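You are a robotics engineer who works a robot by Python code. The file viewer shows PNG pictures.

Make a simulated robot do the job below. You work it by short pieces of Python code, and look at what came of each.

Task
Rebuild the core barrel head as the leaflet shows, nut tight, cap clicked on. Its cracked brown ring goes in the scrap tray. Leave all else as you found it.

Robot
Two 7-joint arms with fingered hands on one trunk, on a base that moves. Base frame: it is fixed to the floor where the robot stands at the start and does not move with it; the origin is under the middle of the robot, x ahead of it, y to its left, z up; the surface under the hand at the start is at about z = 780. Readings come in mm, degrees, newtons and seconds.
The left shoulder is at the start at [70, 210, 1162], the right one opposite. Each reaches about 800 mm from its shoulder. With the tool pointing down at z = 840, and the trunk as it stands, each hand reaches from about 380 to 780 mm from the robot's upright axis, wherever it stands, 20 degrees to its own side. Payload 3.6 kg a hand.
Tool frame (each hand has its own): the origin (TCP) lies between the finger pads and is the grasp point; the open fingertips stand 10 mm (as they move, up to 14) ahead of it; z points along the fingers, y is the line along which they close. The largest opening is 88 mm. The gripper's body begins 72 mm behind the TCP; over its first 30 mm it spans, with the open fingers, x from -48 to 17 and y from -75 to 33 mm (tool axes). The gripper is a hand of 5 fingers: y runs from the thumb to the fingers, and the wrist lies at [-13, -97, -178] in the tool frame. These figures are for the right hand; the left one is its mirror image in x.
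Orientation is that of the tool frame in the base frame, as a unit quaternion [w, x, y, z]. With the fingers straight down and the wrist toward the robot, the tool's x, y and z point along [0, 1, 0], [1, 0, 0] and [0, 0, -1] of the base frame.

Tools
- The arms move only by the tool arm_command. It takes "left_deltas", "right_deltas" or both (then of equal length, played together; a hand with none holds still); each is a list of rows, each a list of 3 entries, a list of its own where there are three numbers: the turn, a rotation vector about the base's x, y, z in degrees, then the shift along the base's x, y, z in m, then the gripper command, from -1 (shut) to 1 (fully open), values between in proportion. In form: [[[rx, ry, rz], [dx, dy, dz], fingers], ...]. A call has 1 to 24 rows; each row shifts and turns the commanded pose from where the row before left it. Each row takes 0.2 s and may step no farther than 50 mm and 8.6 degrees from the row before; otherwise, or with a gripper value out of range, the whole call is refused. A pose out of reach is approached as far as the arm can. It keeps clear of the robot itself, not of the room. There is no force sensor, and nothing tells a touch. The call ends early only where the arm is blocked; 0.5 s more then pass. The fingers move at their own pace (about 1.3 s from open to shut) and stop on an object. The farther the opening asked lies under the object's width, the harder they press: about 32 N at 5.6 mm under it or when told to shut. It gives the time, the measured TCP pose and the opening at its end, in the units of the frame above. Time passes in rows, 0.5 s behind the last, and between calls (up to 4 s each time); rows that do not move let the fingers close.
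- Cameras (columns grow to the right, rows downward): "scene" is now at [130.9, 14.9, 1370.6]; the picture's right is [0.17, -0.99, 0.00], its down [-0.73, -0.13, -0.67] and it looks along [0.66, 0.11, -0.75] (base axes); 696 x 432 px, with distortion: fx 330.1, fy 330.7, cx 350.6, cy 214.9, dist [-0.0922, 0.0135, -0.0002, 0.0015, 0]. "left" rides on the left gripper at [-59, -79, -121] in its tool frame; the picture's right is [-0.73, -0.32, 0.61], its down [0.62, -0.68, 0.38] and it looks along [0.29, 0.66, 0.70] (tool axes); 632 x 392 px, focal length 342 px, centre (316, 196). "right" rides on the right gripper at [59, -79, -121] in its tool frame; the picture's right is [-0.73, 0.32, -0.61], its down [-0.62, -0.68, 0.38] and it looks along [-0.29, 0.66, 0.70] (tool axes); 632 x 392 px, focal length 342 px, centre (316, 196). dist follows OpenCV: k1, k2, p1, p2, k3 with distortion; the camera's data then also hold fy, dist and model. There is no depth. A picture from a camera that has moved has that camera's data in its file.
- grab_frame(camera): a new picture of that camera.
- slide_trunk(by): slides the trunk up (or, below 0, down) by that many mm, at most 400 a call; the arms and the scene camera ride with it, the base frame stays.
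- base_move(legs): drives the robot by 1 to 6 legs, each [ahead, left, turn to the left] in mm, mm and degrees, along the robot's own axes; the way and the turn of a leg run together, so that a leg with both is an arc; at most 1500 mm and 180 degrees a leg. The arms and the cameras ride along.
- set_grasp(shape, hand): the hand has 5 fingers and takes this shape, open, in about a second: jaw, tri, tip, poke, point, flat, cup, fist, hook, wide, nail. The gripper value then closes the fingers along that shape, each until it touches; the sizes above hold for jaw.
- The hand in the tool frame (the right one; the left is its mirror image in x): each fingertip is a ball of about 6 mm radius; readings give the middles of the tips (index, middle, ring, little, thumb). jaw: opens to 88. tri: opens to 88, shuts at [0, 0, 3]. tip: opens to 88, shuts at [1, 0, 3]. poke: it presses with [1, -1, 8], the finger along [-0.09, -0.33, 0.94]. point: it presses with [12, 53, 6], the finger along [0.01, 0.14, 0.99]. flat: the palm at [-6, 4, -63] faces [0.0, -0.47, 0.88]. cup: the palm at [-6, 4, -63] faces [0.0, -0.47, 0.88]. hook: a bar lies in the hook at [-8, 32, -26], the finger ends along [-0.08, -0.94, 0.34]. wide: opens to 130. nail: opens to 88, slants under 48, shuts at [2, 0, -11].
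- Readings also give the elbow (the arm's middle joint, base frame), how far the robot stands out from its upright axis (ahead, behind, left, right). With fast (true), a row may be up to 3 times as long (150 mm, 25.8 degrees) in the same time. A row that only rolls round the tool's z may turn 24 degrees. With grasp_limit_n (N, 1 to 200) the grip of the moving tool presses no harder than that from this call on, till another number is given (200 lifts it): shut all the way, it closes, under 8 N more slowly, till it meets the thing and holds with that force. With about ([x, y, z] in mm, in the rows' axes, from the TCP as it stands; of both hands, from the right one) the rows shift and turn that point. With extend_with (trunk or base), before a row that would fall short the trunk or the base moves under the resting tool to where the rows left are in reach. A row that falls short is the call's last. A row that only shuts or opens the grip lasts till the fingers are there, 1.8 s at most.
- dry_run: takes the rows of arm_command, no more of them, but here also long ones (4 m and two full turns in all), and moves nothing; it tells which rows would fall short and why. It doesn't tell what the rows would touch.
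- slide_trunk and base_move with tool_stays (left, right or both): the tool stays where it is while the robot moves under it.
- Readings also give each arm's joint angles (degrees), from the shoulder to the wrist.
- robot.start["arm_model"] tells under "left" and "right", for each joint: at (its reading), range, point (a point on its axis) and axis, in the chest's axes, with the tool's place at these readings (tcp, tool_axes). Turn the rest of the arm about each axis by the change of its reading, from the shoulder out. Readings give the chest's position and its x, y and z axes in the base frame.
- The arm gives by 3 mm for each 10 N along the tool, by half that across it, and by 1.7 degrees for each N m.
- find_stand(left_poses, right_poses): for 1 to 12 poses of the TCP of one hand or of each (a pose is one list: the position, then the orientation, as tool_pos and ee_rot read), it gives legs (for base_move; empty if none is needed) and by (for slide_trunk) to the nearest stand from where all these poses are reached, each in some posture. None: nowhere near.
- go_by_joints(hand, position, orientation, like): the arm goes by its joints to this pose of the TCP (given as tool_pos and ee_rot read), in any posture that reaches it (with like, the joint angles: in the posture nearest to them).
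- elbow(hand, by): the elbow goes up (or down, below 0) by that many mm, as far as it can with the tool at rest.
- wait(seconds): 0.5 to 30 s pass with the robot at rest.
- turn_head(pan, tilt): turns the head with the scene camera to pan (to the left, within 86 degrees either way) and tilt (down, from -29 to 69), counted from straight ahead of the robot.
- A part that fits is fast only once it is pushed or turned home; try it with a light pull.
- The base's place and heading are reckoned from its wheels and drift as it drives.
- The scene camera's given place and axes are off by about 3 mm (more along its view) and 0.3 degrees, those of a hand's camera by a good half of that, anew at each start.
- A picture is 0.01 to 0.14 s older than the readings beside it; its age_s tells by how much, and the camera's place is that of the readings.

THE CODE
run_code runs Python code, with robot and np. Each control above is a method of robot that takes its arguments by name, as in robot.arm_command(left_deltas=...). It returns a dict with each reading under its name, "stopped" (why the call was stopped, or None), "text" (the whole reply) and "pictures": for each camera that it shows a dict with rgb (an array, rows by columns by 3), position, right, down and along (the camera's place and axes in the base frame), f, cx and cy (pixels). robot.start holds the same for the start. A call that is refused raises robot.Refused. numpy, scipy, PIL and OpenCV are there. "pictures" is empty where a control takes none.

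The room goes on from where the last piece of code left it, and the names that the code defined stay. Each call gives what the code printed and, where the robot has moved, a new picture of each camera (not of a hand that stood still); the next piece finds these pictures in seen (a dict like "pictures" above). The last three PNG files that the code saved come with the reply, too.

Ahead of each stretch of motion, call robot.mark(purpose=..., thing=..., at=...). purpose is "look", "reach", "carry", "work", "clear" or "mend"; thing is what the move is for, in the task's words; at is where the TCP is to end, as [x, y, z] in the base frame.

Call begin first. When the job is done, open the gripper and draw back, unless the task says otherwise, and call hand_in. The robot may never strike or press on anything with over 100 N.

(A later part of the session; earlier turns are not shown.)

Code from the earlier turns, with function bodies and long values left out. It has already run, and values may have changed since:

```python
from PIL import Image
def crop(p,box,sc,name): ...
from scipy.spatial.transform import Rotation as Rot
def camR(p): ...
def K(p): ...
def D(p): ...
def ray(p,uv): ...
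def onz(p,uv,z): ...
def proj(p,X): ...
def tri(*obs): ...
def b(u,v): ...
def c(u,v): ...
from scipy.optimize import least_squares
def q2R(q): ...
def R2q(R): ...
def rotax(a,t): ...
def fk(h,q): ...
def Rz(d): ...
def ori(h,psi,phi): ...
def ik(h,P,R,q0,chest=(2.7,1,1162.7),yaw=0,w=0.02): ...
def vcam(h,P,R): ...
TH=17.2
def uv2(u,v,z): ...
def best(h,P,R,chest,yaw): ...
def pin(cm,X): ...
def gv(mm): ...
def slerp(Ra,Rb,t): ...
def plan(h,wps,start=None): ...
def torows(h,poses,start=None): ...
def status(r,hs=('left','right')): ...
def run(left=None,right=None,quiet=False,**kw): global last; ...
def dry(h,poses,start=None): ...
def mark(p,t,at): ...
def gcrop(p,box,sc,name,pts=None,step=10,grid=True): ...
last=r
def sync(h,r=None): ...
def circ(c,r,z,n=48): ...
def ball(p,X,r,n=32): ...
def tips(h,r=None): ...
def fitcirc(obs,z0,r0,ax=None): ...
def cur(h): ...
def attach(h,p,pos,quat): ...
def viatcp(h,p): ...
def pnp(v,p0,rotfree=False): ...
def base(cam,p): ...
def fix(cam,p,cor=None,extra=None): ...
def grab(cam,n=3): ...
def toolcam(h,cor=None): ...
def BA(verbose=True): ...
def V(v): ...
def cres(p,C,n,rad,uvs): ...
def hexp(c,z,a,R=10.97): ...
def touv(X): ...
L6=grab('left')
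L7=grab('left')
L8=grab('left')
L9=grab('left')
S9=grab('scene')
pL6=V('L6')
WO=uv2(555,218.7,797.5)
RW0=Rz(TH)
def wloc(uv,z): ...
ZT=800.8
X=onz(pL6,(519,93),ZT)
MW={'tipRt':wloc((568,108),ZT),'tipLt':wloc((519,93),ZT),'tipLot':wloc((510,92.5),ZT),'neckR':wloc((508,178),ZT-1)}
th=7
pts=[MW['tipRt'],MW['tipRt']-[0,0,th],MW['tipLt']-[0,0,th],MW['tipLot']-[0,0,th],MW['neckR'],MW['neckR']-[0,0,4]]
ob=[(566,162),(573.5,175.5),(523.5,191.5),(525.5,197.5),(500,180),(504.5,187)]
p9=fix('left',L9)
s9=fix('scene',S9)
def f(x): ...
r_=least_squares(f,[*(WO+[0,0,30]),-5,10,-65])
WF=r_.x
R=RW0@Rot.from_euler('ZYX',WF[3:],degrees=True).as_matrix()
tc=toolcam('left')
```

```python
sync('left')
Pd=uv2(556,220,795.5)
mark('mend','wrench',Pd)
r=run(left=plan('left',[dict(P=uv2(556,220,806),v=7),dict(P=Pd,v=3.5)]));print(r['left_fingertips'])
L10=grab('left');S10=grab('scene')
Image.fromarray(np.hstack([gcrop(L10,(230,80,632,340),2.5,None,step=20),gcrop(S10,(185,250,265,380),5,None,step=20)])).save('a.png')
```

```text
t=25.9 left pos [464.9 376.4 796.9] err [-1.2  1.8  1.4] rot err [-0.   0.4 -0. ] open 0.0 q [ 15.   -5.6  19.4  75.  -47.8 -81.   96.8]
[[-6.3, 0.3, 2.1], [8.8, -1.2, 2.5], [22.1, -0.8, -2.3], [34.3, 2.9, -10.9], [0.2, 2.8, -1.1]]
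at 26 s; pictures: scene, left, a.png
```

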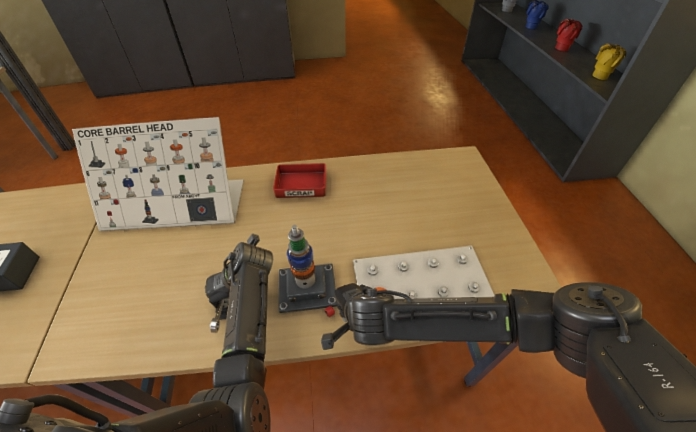

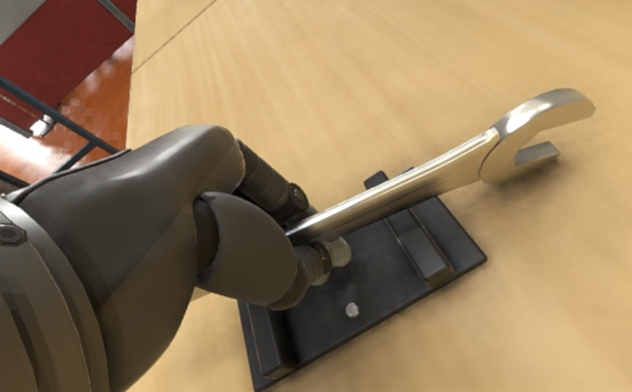

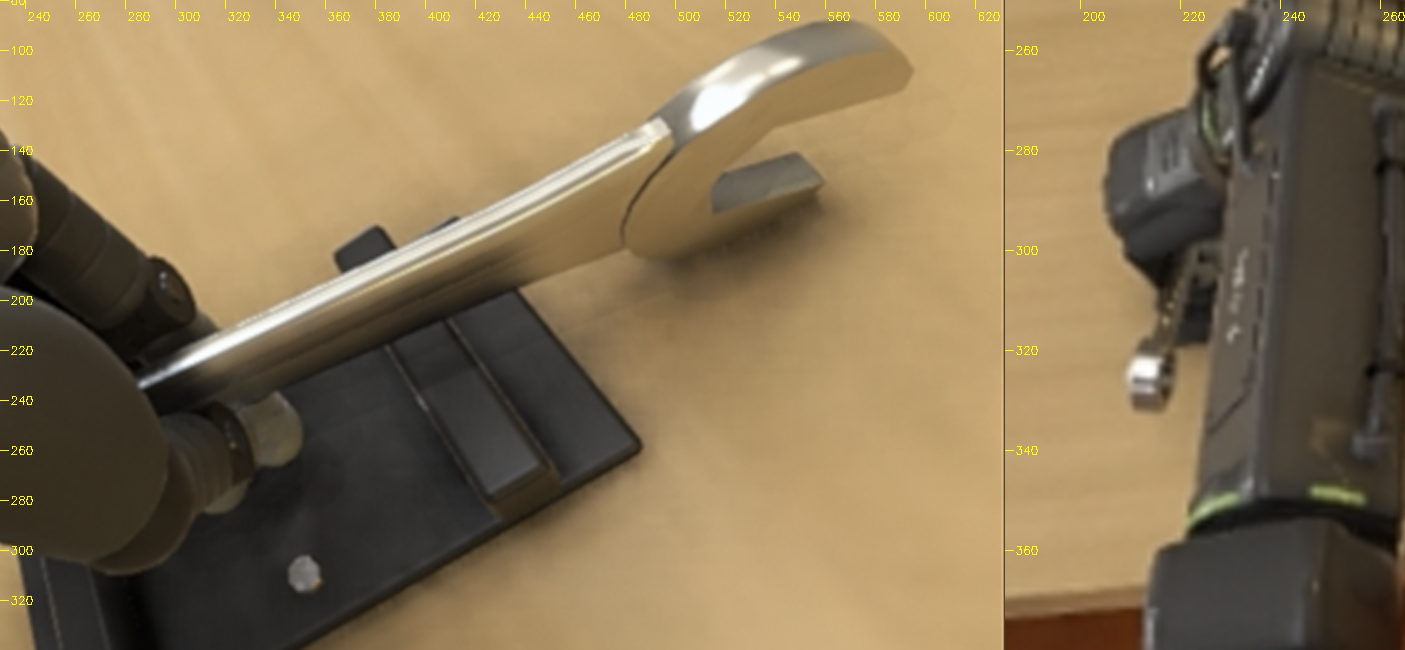

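```python
MW.update(jawLt=wloc((486.5,128),ZT),jawRt=wloc((531,146),ZT),tipRot=wloc((576,113),ZT))
dn=np.array([0,0,7.])
pts=[MW['tipRt']-dn,MW['tipRot']-dn,MW['tipLt'],MW['tipLt']-dn,MW['jawLt']-dn,MW['jawRt']-dn,MW['neckR']]
ob=[(589,116),(595.5,108),(547,141),(559.5,152.5),(515,165),(539,131),(494,127.5)]
p9=fix('left',L10);s9=fix('scene',S10)
def f(x):
    R=RW0@Rot.from_euler('ZYX',x[3:],degrees=True).as_matrix();T=lambda a:np.array(a)@R.T+x[:3]
    e=proj(p9,T([(-10,-8.5,2.2),(45,-8.5,2.2)]));d=e[1]-e[0];d/=np.linalg.norm(d)
    e2=proj(p9,T([(-10,8.5,-2.2),(45,8.5,-2.2)]));d2=e2[1]-e2[0];d2/=np.linalg.norm(d2)
    return np.r_[((proj(p9,T(pts))-ob)/1.5).ravel(),[d[0]*(v-e[0,1])-d[1]*(u-e[0,0]) for u,v in [(285,231),(400,174)]],[d2[0]*(v-e2[0,1])-d2[1]*(u-e2[0,0]) for u,v in [(345,234),(400,211)]],(proj(s9,T([(-103,0.5,0)]))[0]-(214,325))*1.5]
r_=least_squares(f,[*(WO+[0,0,15]),-5,5,-75]);print(touv(r_.x[:3]),r_.x[3:],r_.fun)
WF=r_.x;R=RW0@Rot.from_euler('ZYX',WF[3:],degrees=True).as_matrix()
for n,a in dict(headlow=(95,20,0),tipL=MW['tipLot'],bar1low=(40,9,0),bar2low=(-40,9,0),ringlow=(-103,16,0),ring=(-103,0,0),jaw=(98,0,0)).items(): print(n,touv(R@np.array(a)+WF[:3]))
print([touv(x) for x in tips('left')],touv(last['left_tool_pos']))
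```

```text
[555.8 223.2 818. ] [ -4.7   9.8 -83. ] [ 0.7 -0.4 -1.   0.3  0.5 -0.2 -0.3  0.1 -0.2  0.2  0.4 -0.6 -0.8 -1.1  1.6 -3.2 -0.2  0.8  0.4  0.1]
headlow [645.9 218.2 782.3]
tipL [659.2 220.3 781.5]
bar1low [593.6 221.2 802.4]
bar2low [515.1 227.7 816. ]
ringlow [452.1 233.7 819.9]
ring [454.6 231.6 835.6]
jaw [652.  215.3 801.3]
[array([562. , 222.4, 795.8]), array([547.1, 220.9, 793.1]), array([533.2, 221.3, 795.9]), array([519.9, 225. , 802.6]), array([555.1, 224.9, 798. ])] [555.4 222.1 796.9]
at 26 s; pictures: none, as the robot has not moved
```

```python
sync('left')
r=run(left=plan('left',[dict(d=(0,0,1),g=gv(0.5),n=2),dict(d=(0,0,1.5),g=gv(4),n=2),dict(d=(0,0,1.5),g=gv(7.5),n=2)]),grasp_limit_n=200);print(r['left_fingertips'])
L11=grab('left');S11=grab('scene')
Image.fromarray(np.hstack([gcrop(L11,(230,60,632,340),2.5,None,step=20),gcrop(S11,(185,240,265,380),5,None,step=20)])).save('a.png')
```

```text
t=28.6 left pos [465.7 375.6 799.5] err [ 0.8 -0.8 -1.4] rot err [0.1 0.3 0. ] open 6.4 q [ 15.1  -5.7  19.4  75.4 -47.8 -81.3  96.5]
[[-6.5, 6.2, 3.6], [9.0, 3.8, 2.0], [21.9, 4.8, -1.9], [34.9, 8.8, -10.5], [0.9, -5.9, -0.6]]
at 29 s; pictures: scene, left, a.png
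```

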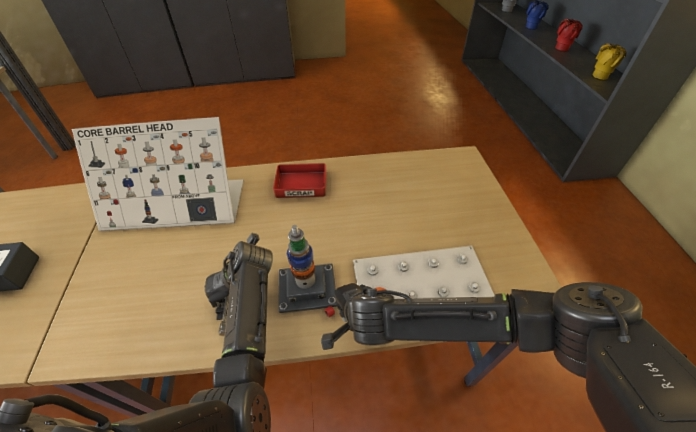

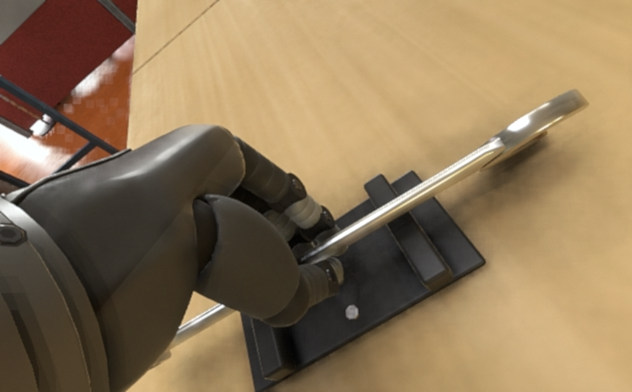

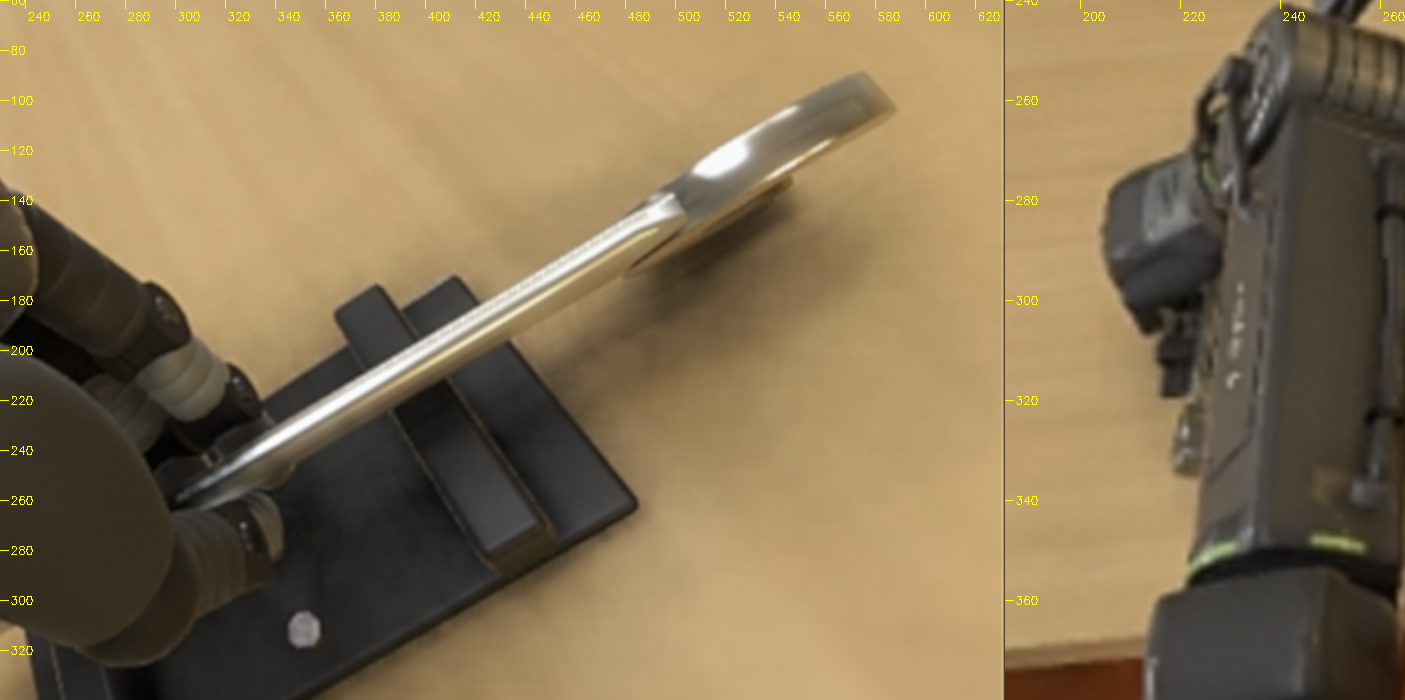

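```python
gcrop(L11,(440,75,610,200),7,'a.png',step=5)
gcrop(L11,(125,190,400,392),5,'b.png')
```

```text
at 29 s; pictures: a.png, b.png
```

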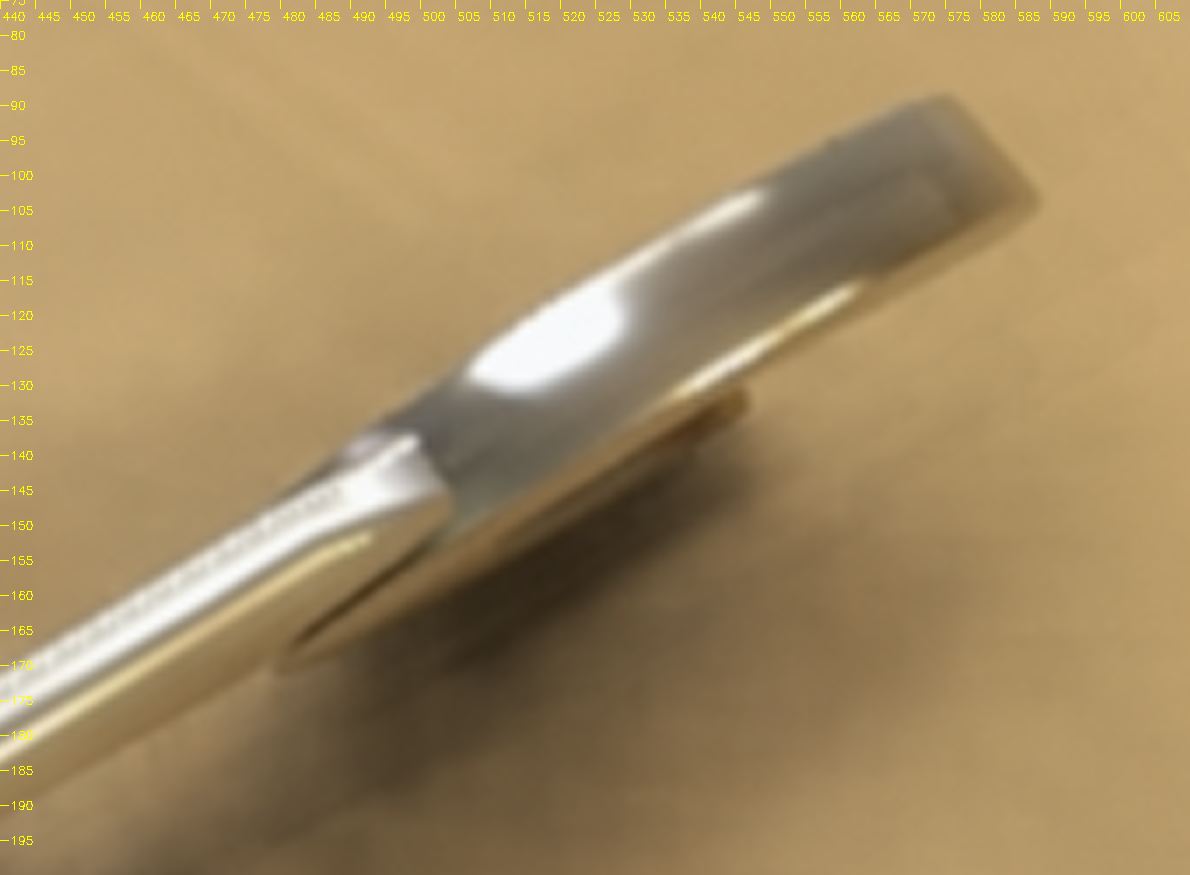

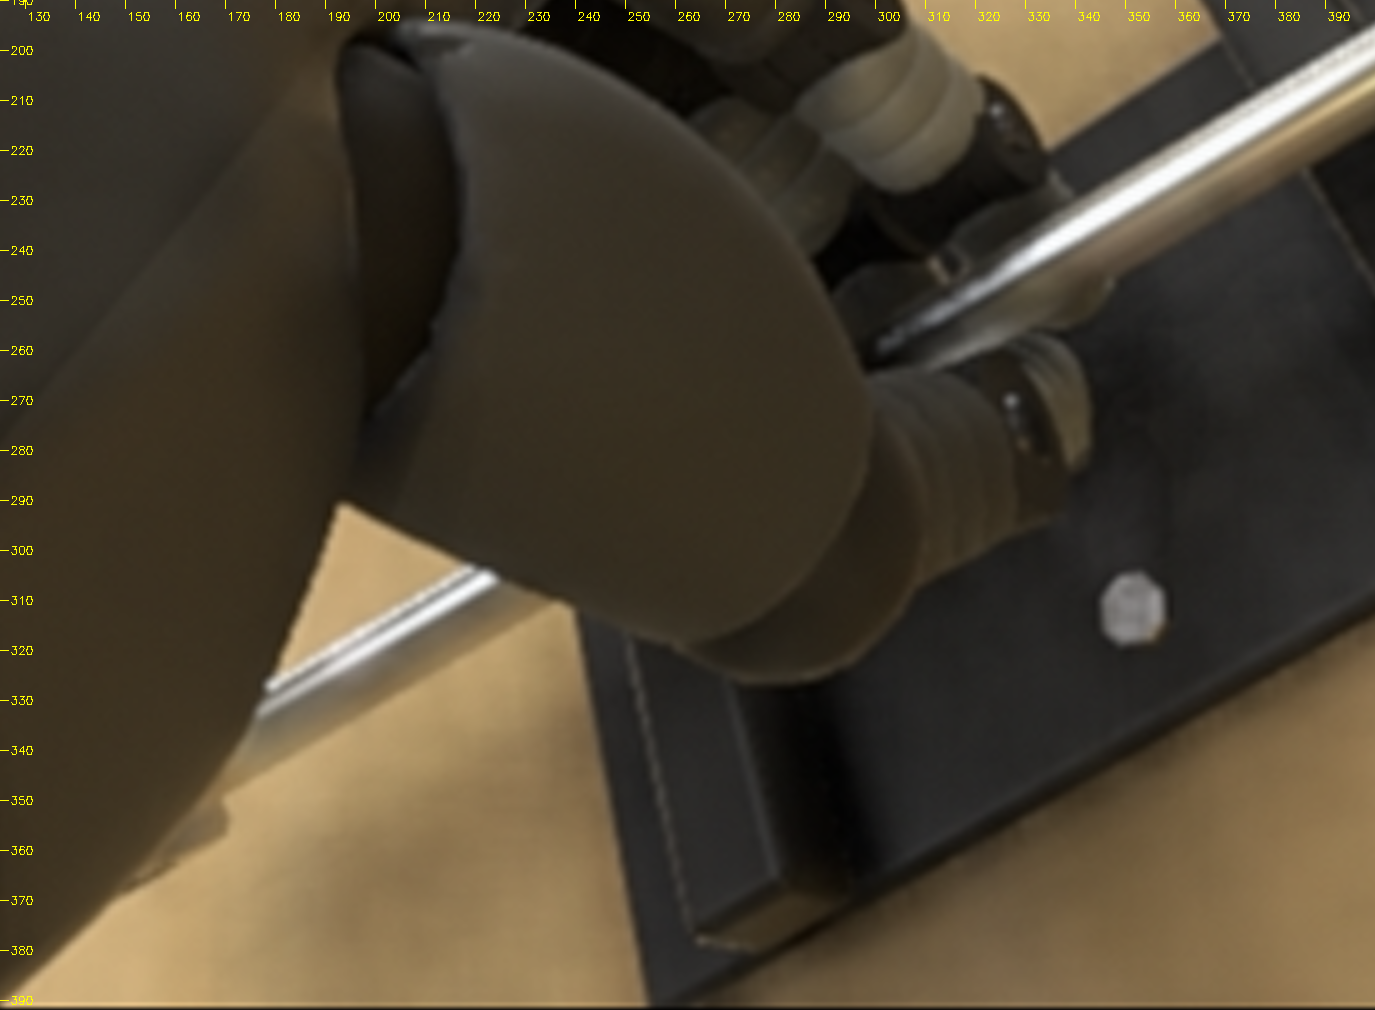

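```python
def linres(p,A,B,uvs):
    e=proj(p,[A,B]);d=e[1]-e[0];d/=np.linalg.norm(d);return [d[0]*(v-e[0,1])-d[1]*(u-e[0,0]) for u,v in uvs]
pts=[MW['tipRt'],MW['tipRt']-dn,MW['tipLt']-dn,MW['tipLot']-dn,MW['neckR'],MW['neckR']-[0,0,4.5]]
ob=[(576,89),(588.7,103.5),(546,130.5),(547,134),(499.5,138),(504.5,147)]
p9=fix('left',L11);s9=fix('scene',S11)
def f(x):
    R=RW0@Rot.from_euler('ZYX',x[3:],degrees=True).as_matrix();T=lambda a:np.array(a)@R.T+x[:3]
    return np.r_[((proj(p9,T(pts))-ob)/1.5).ravel(),linres(p9,*T([(-60,-8.5,2.2),(45,-8.5,2.2)]),[(180,325),(220,302),(345,224),(440,170)]),linres(p9,*T([(-60,8.5,-2.2),(45,8.5,-2.2)]),[(235,310),(175,345),(350,244),(440,191)]),(proj(s9,T([(-103,0.5,0)]))[0]-(222.5,328))*.7,(T([(95,20.5,-3)])[0,2]-780.5)*1]
r_=least_squares(f,[*(WO+[0,0,8]),0,2,-65]);print(touv(r_.x[:3]),r_.x[3:],r_.fun)
WF=r_.x;R=RW0@Rot.from_euler('ZYX',WF[3:],degrees=True).as_matrix()
for n,a in dict(headlow=(95,20,0),tipL=MW['tipLot'],bar1low=(40,9,0),midlow=(0,9,0),midtop=(0,-9,0),bar2low=(-40,9,0),ringlow=(-103,16,0),ring=(-103,0,0),jaw=(98,0,0)).items(): print(n,touv(R@np.array(a)+WF[:3]))
print([touv(x) for x in tips('left')],touv(last['left_tool_pos']))
```

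```text
[558.5 221.9 805.7] [ -1.4   2.3 -64. ] [-1.4  1.3 -1.4  1.2  4.   0.1 -1.3  0.9 -1.1 -2.7  0.7 -2.1 -0.6  0.  -3.3 -1.3  0.6  0.6  1.5  1.  -1.   0.8  1.6]
headlow [652.9 228.3 783.9]
tipL [666.  230.5 785.7]
bar1low [598.2 224.8 796. ]
midlow [558.2 225.8 797.6]
midtop [558.7 217.9 813.7]
bar2low [518.3 226.8 799.2]
ringlow [455.2 231.5 795.4]
ring [455.6 224.5 809.8]
jaw [656.4 219.4 801.7]
[array([562.9, 227.3, 796.9]), array([547.3, 224.9, 796.2]), array([534. , 225.9, 798.1]), array([519.9, 229.9, 804.6]), array([555. , 215.2, 799.9])] [555.9 221.1 799.5]
at 29 s; pictures: none, as the robot has not moved
```

```python
r=run(left=plan('left',[dict(g=gv(12),n=2)]));print(r['left_fingertips'])
L11=grab('left');S11=grab('scene')
Image.fromarray(np.hstack([gcrop(L11,(130,60,632,392),2.5,None,step=20),gcrop(S11,(185,240,265,406),5,None,step=20)])).save('a.png')
print([touv(x) for x in tips('left')])
```

```text
t=29.9 left pos [465.7 375.6 799.3] err [ 0.8 -0.8 -1.6] rot err [0.1 0.3 0. ] open 12.8 q [ 15.1  -5.7  19.4  75.4 -47.8 -81.3  96.5]
[[-5.4, 9.9, 2.1], [9.4, 8.7, 1.6], [23.0, 9.2, -0.8], [36.5, 9.3, -10.0], [-0.9, -1.3, -0.7]]
[array([561.6, 231. , 798.1]), array([546.9, 229.8, 796.3]), array([533.1, 230.3, 796.6]), array([518.3, 230.4, 803.7]), array([556.7, 219.8, 800.1])]
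at 30 s; pictures: scene, left, a.png
```

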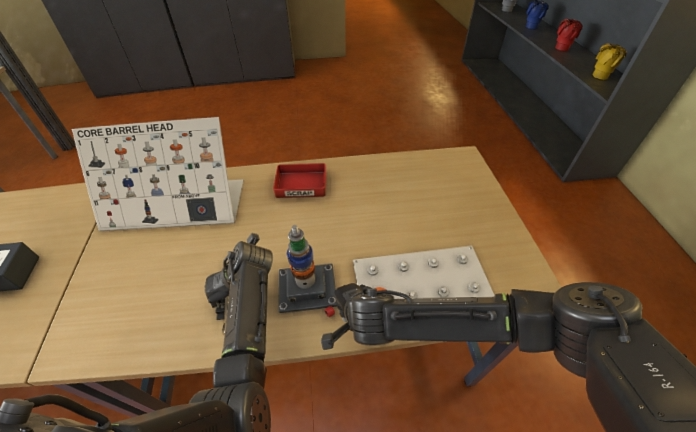

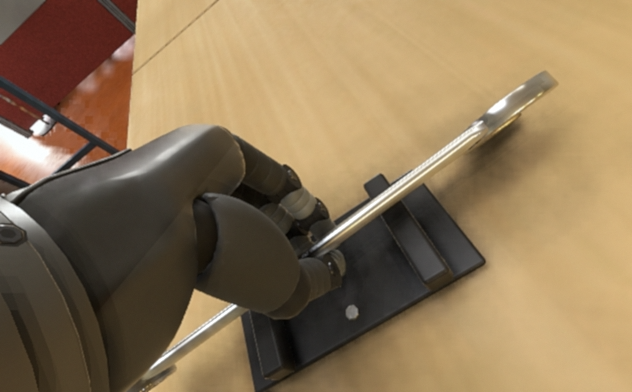

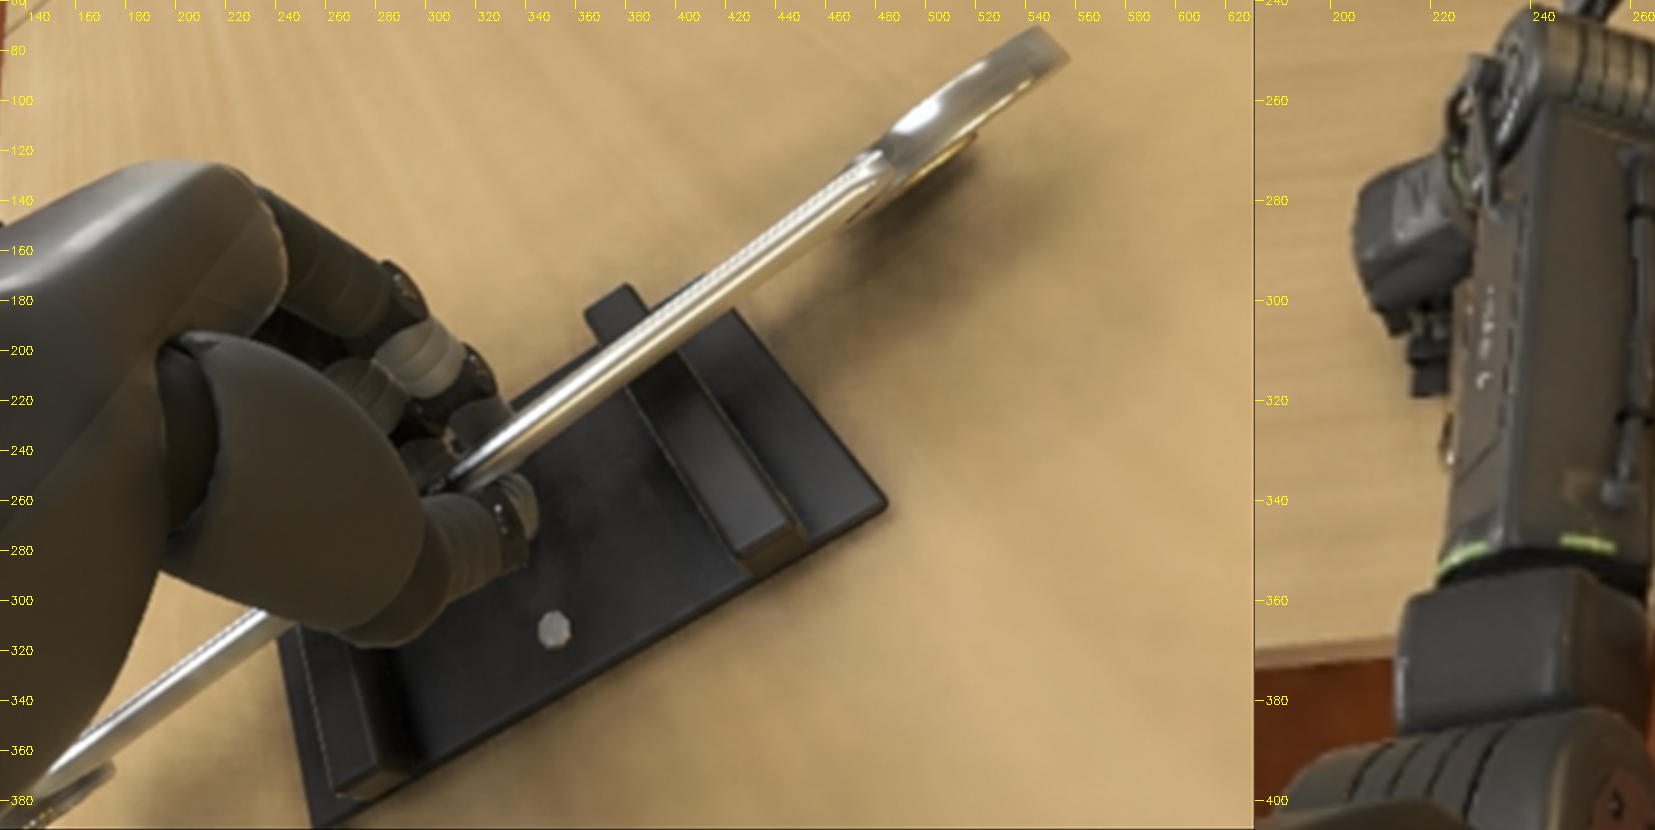

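```python
sync('left')
r=run(left=plan('left',[dict(d=(0,0,5.5),g=gv(7.5),n=3)]),grasp_limit_n=1);print(r['left_fingertips'])
def lookL():
    global L11,S11
    L11=grab('left');S11=grab('scene')
    Image.fromarray(np.hstack([gcrop(L11,(130,60,632,392),2.5,None,step=20),gcrop(S11,(185,240,265,406),5,None,step=20)])).save('a.png')
    print([touv(x) for x in tips('left')])
lookL()
```

```text
t=30.9 left pos [466.1 375.5 803.7] err [ 0.4 -0.1 -1.1] rot err [0.1 0.3 0. ] open 9.6 q [ 15.3  -6.9  20.8  76.8 -49.  -81.3  94.9]
[[-4.9, 11.4, 3.3], [9.2, 9.8, 2.7], [23.9, 9.1, 0.0], [36.2, 7.8, -10.3], [-0.3, -8.6, 2.2]]
[array([561.6, 232.3, 801.2]), array([547.6, 230.7, 799.7]), array([532.7, 230. , 800.1]), array([518.9, 228.7, 808.4]), array([556.9, 212.3, 801.5])]
at 31 s; pictures: scene, left, a.png
```

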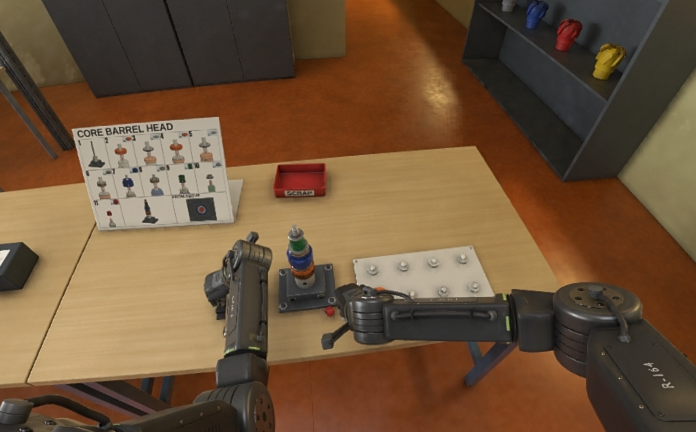

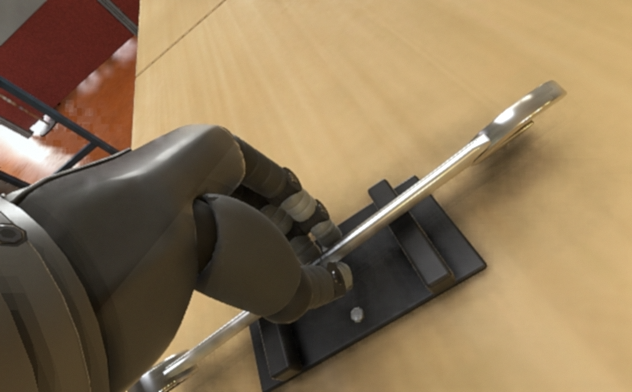

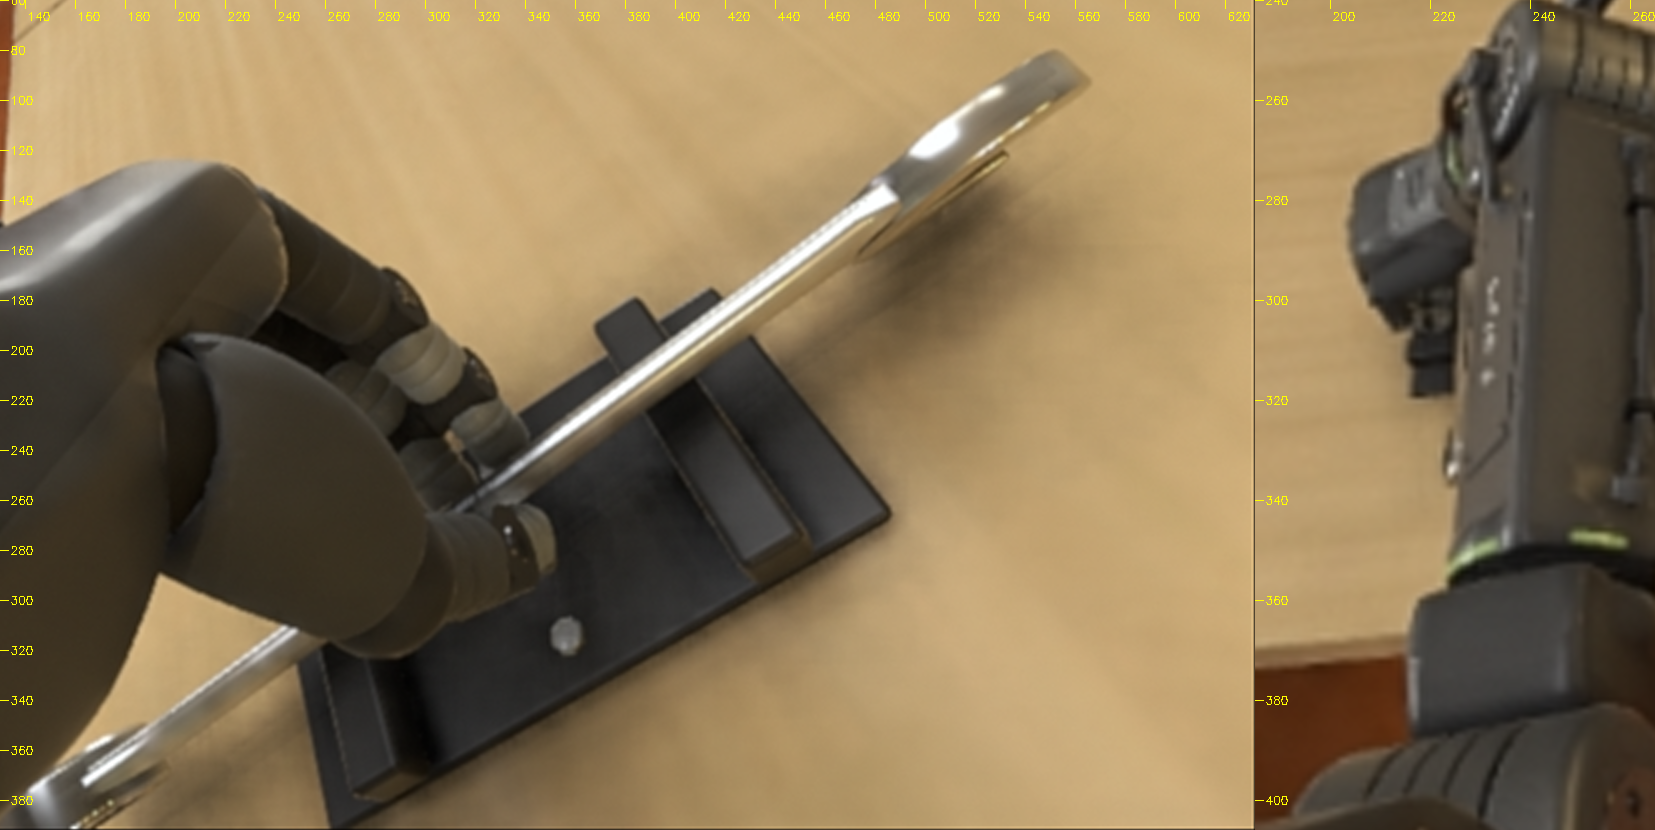

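```python
pL0=V('L0')
for n,uv in dict(ringneckR=(494,346.5),ringneckL=(484.5,357),ringfar=(517.5,375),ringc=(502.3,363.5),tipR=(363.8,233.2),neckR=(384.5,243)).items(): print(n,RW0.T@(onz(pL0,uv,801)-WO))
gcrop(L11,(120,320,230,392),10,'a.png',step=5)
gcrop(L11,(450,70,580,180),8,'b.png',step=5)
gcrop(L6,(120,300,230,392),10,'c.png',step=5)
```

```text
ringneckR [-89.4  -5.6   3.5]
ringneckL [-89.    8.5   3.5]
ringfar [-117.8   -0.     3.5]
ringc [-103.4    1.5    3.5]
tipR [115.4  -4.8   3.5]
neckR [ 79.4 -13.2   3.5]
at 31 s; pictures: a.png, b.png, c.png
```

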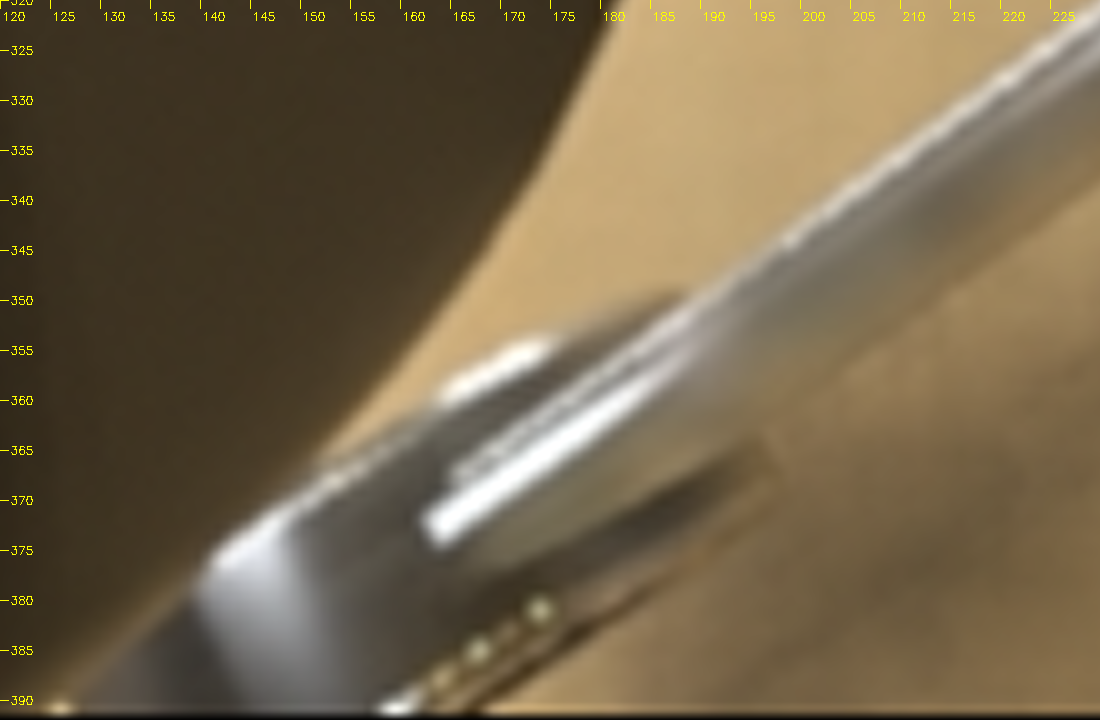

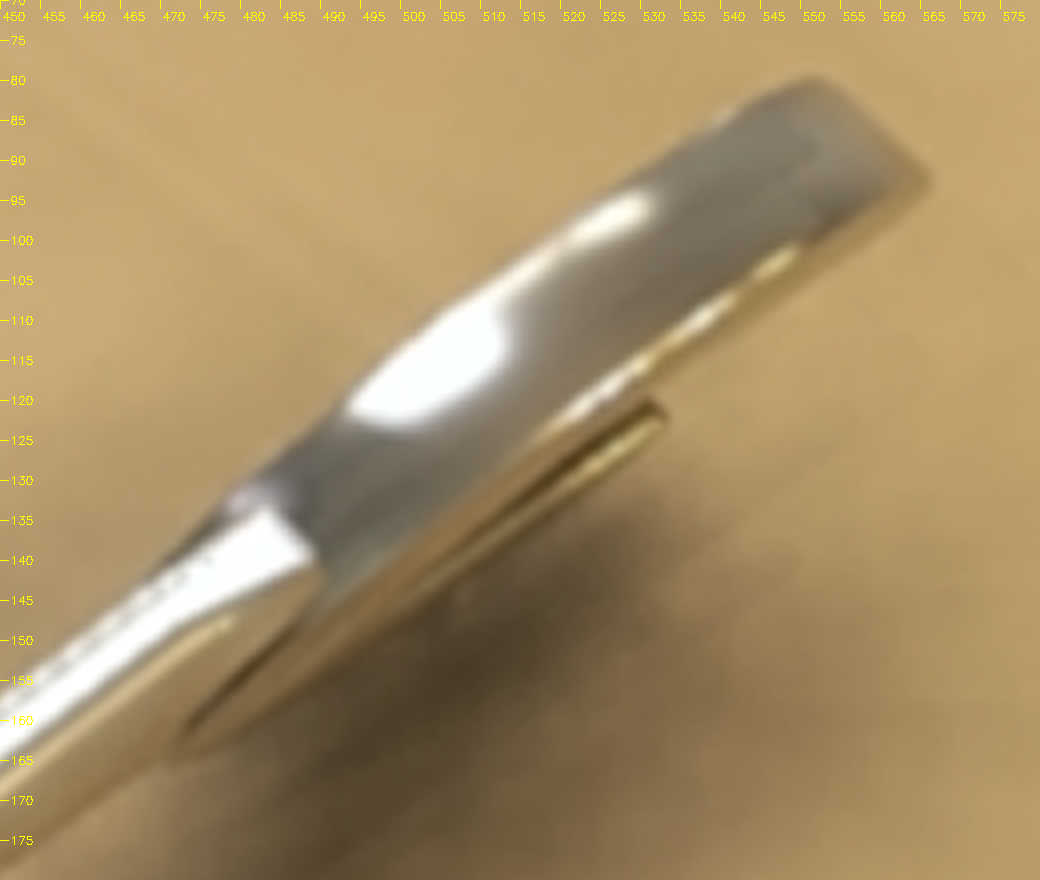

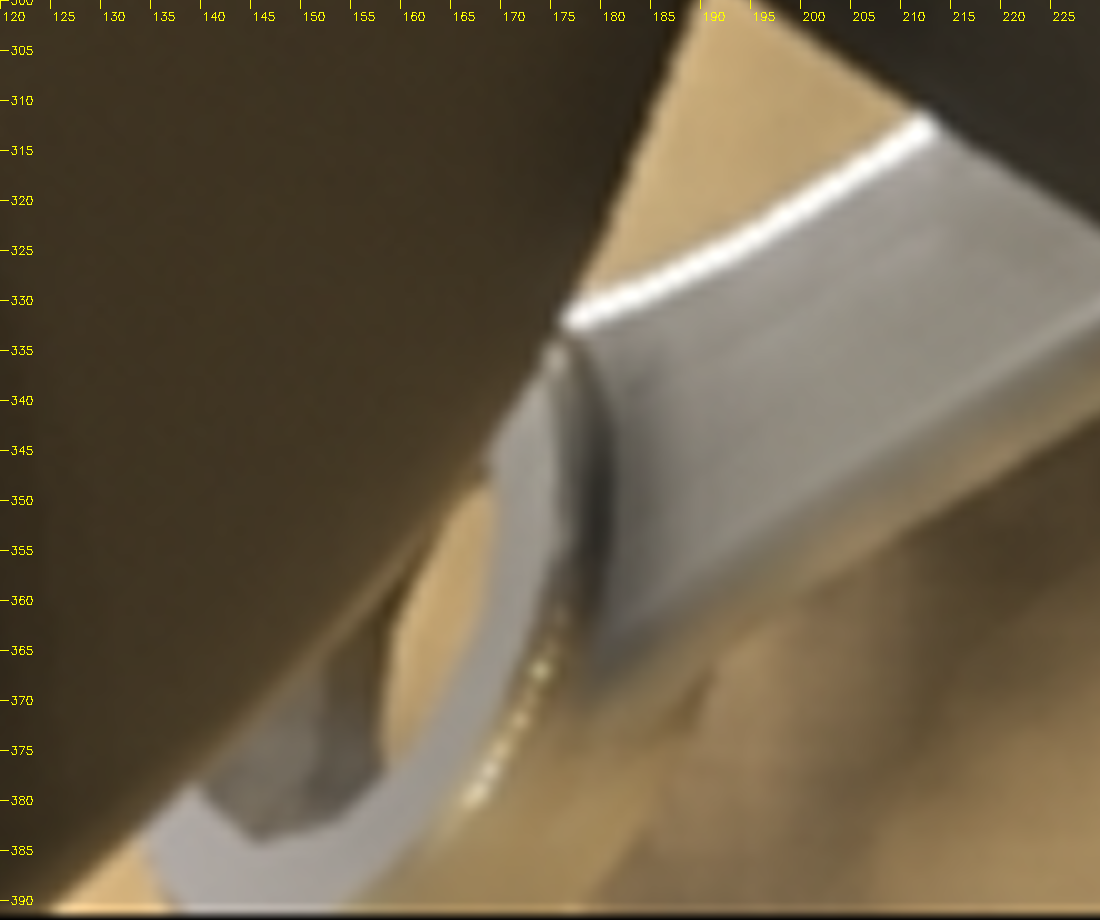

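```python
MW['ringneckR']=wloc((179.3,369.5),797.3);print(MW['ringneckR'],wloc((176.5,332),799.5))
MW['neckRm']=wloc((508.5,182),797.3);print(MW['neckRm'],MW['neckR'])
pts=[MW['tipRt'],MW['tipRt']-dn,MW['tipLt']-dn,MW['tipLot']-dn,MW['neckRm'],MW['ringneckR']]
ob=[(553.5,80),(566.7,92.5),(531.5,119.7),(533.5,122.3),(486.7,136.5),(163,371.5)]
p9=fix('left',L11)
def f(x):
    R=RW0@Rot.from_euler('ZYX',x[3:],degrees=True).as_matrix();T=lambda a:np.array(a)@R.T+x[:3]
    return np.r_[((proj(p9,T(pts))-ob)/1).ravel(),linres(p9,*T([(-60,-8,2.2),(45,-8,2.2)]),[(200,341),(230,320),(345,235),(450,157)]),linres(p9,*T([(-60,8,-2.2),(45,8,-2.2)]),[(230,339),(350,255),(440,186)])]
r_=least_squares(f,[*(WO+[0,0,8]),0,2,-65]);print(touv(r_.x[:3]),r_.x[3:],r_.fun, np.sqrt(np.diag(np.linalg.inv(r_.jac.T@r_.jac))))
WF=r_.x;R=RW0@Rot.from_euler('ZYX',WF[3:],degrees=True).as_matrix()
for n,a in dict(headlow=(95,20,0),tipL=MW['tipLot'],bar1low=(40,9,0),midlow=(0,9,0),midtop=(0,-9,0),bar2low=(-40,9,0),ringlow=(-103,16,0),ring=(-103,0,0),jaw=(98,0,0)).items(): print(n,touv(R@np.array(a)+WF[:3]))
```

```text
[-94.   -7.4  -0.2] [-92.1  11.2   2. ]
[ 81.2 -15.   -0.2] [ 81.4 -14.7   2.3]
[556.3 220.1 805.5] [  2.9  -1.7 -64. ] [-0.7  0.2 -0.2  0.5  5.6  0.3 -2.4  2.8 -0.3 -1.2  2.   3.  -0.9  0.  -0.  -0.4  1.9  4.6  1.7] [0.4 0.3 0.4 0.2 0.4 0.7]
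headlow [651.3 233.6 790.4]
tipL [664.  236.7 793.2]
bar1low [596.3 226.  798.6]
midlow [556.4 224.  797.4]
midtop [556.3 216.1 813.6]
bar2low [516.4 222.  796.2]
ringlow [453.6 222.  788. ]
ring [453.5 214.9 802.4]
jaw [654.2 224.9 808.5]
at 31 s; pictures: none, as the robot has not moved
```

```python
sync('left')
r=run(left=plan('left',[dict(d=(0,0,4),g=gv(12.5),n=3)]));print(r['left_fingertips'],[touv(x) for x in tips('left')])
r=run(left=plan('left',[dict(g=-1,n=2)]),grasp_limit_n=10);print(r['left_fingertips'])
lookL()
```

```text
t=31.8 left pos [466.8 375.3 808.1] err [ 0.7 -0.2  0.4] rot err [0.1 0.3 0. ] open 11.4 q [ 15.6  -7.9  22.   77.5 -50.1 -81.   93.8]
[[-5.7, 11.6, 2.8], [9.0, 11.4, 3.8], [22.7, 10.3, -0.3], [35.9, 9.1, -10.2], [0.3, -11.1, 1.8]] [array([563. , 232.1, 806.2]), array([548.6, 231.9, 803. ]), array([534.4, 230.8, 805. ]), array([519.9, 229.6, 812.8]), array([556.9, 209.4, 806.2])]
t=33.0 left pos [466.8 375.4 808. ] err [ 0.7 -0.1  0.3] rot err [0.1 0.3 0. ] open 2.5 q [ 15.6  -7.9  22.   77.5 -50.1 -81.   93.8]
[[-4.1, 8.6, 3.1], [9.0, 6.7, 4.8], [23.0, 3.3, 1.2], [35.3, 3.1, -10.1], [-0.6, -6.6, 2.1]]
[array([561.5, 229.2, 805.6]), array([548.8, 227.3, 801.9]), array([534.4, 223.9, 803.3]), array([520.5, 223.7, 812.6]), array([557.8, 214. , 806. ])]
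at 33 s; pictures: scene, left, a.png
```

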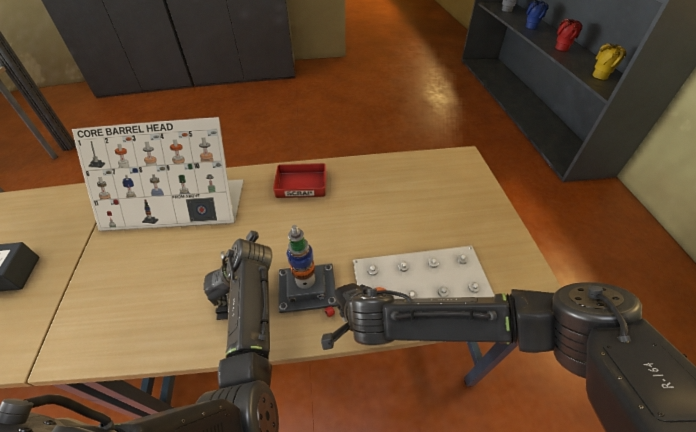

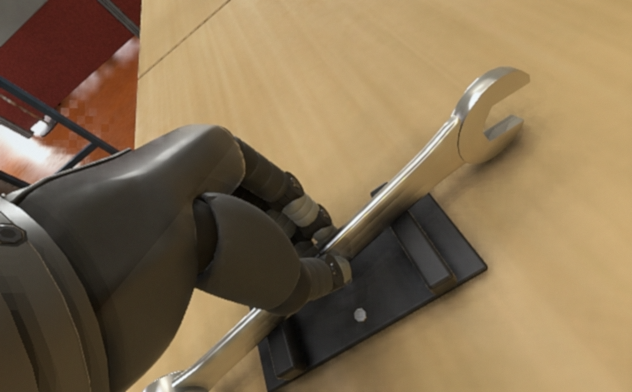

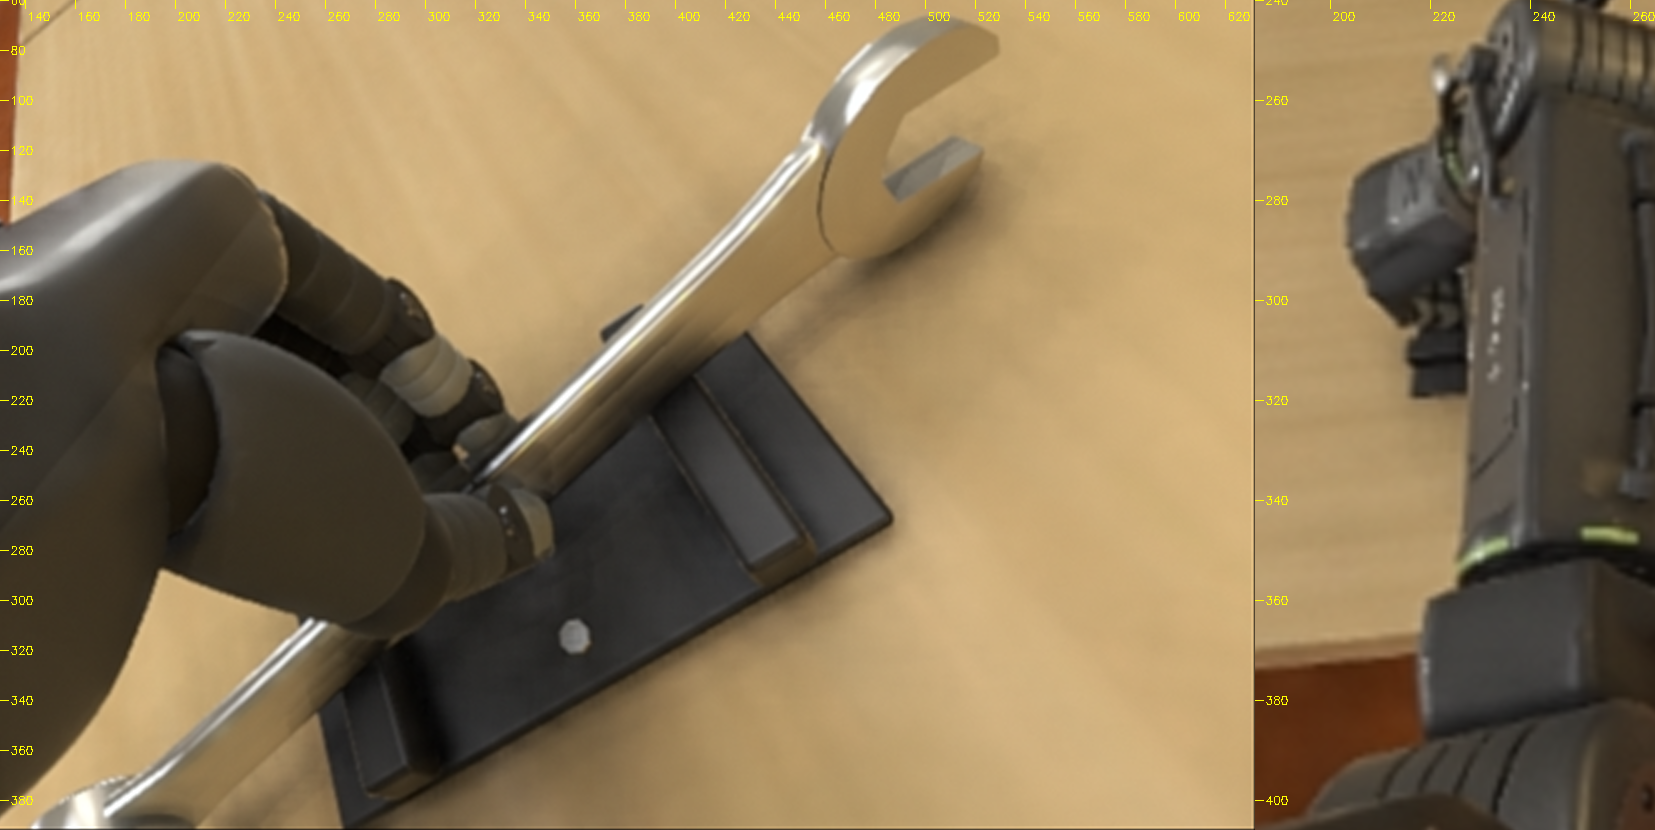

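```python
L12=L11
r=run(left=plan('left',[dict(g=-1,n=3)]),grasp_limit_n=24);print(r['left_fingertips'])
lookL()
gcrop(L11,(410,30,560,170),8,'b.png',step=5)
```

```text
t=33.8 left pos [466.8 375.7 807.9] err [0.7 0.2 0.2] rot err [0.1 0.3 0. ] open 0.8 q [ 15.6  -7.9  22.   77.5 -50.1 -81.   93.8]
[[-6.3, 8.4, 2.9], [9.5, 5.0, 3.1], [22.7, 1.7, -0.2], [35.3, 3.1, -10.1], [-1.8, -4.7, 2.1]]
[array([563.7, 229.3, 806. ]), array([548.1, 225.9, 803.4]), array([534.6, 222.6, 804.7]), array([520.6, 223.9, 812.5]), array([559.1, 216.2, 806.1])]
at 34 s; pictures: scene, a.png, b.png
```

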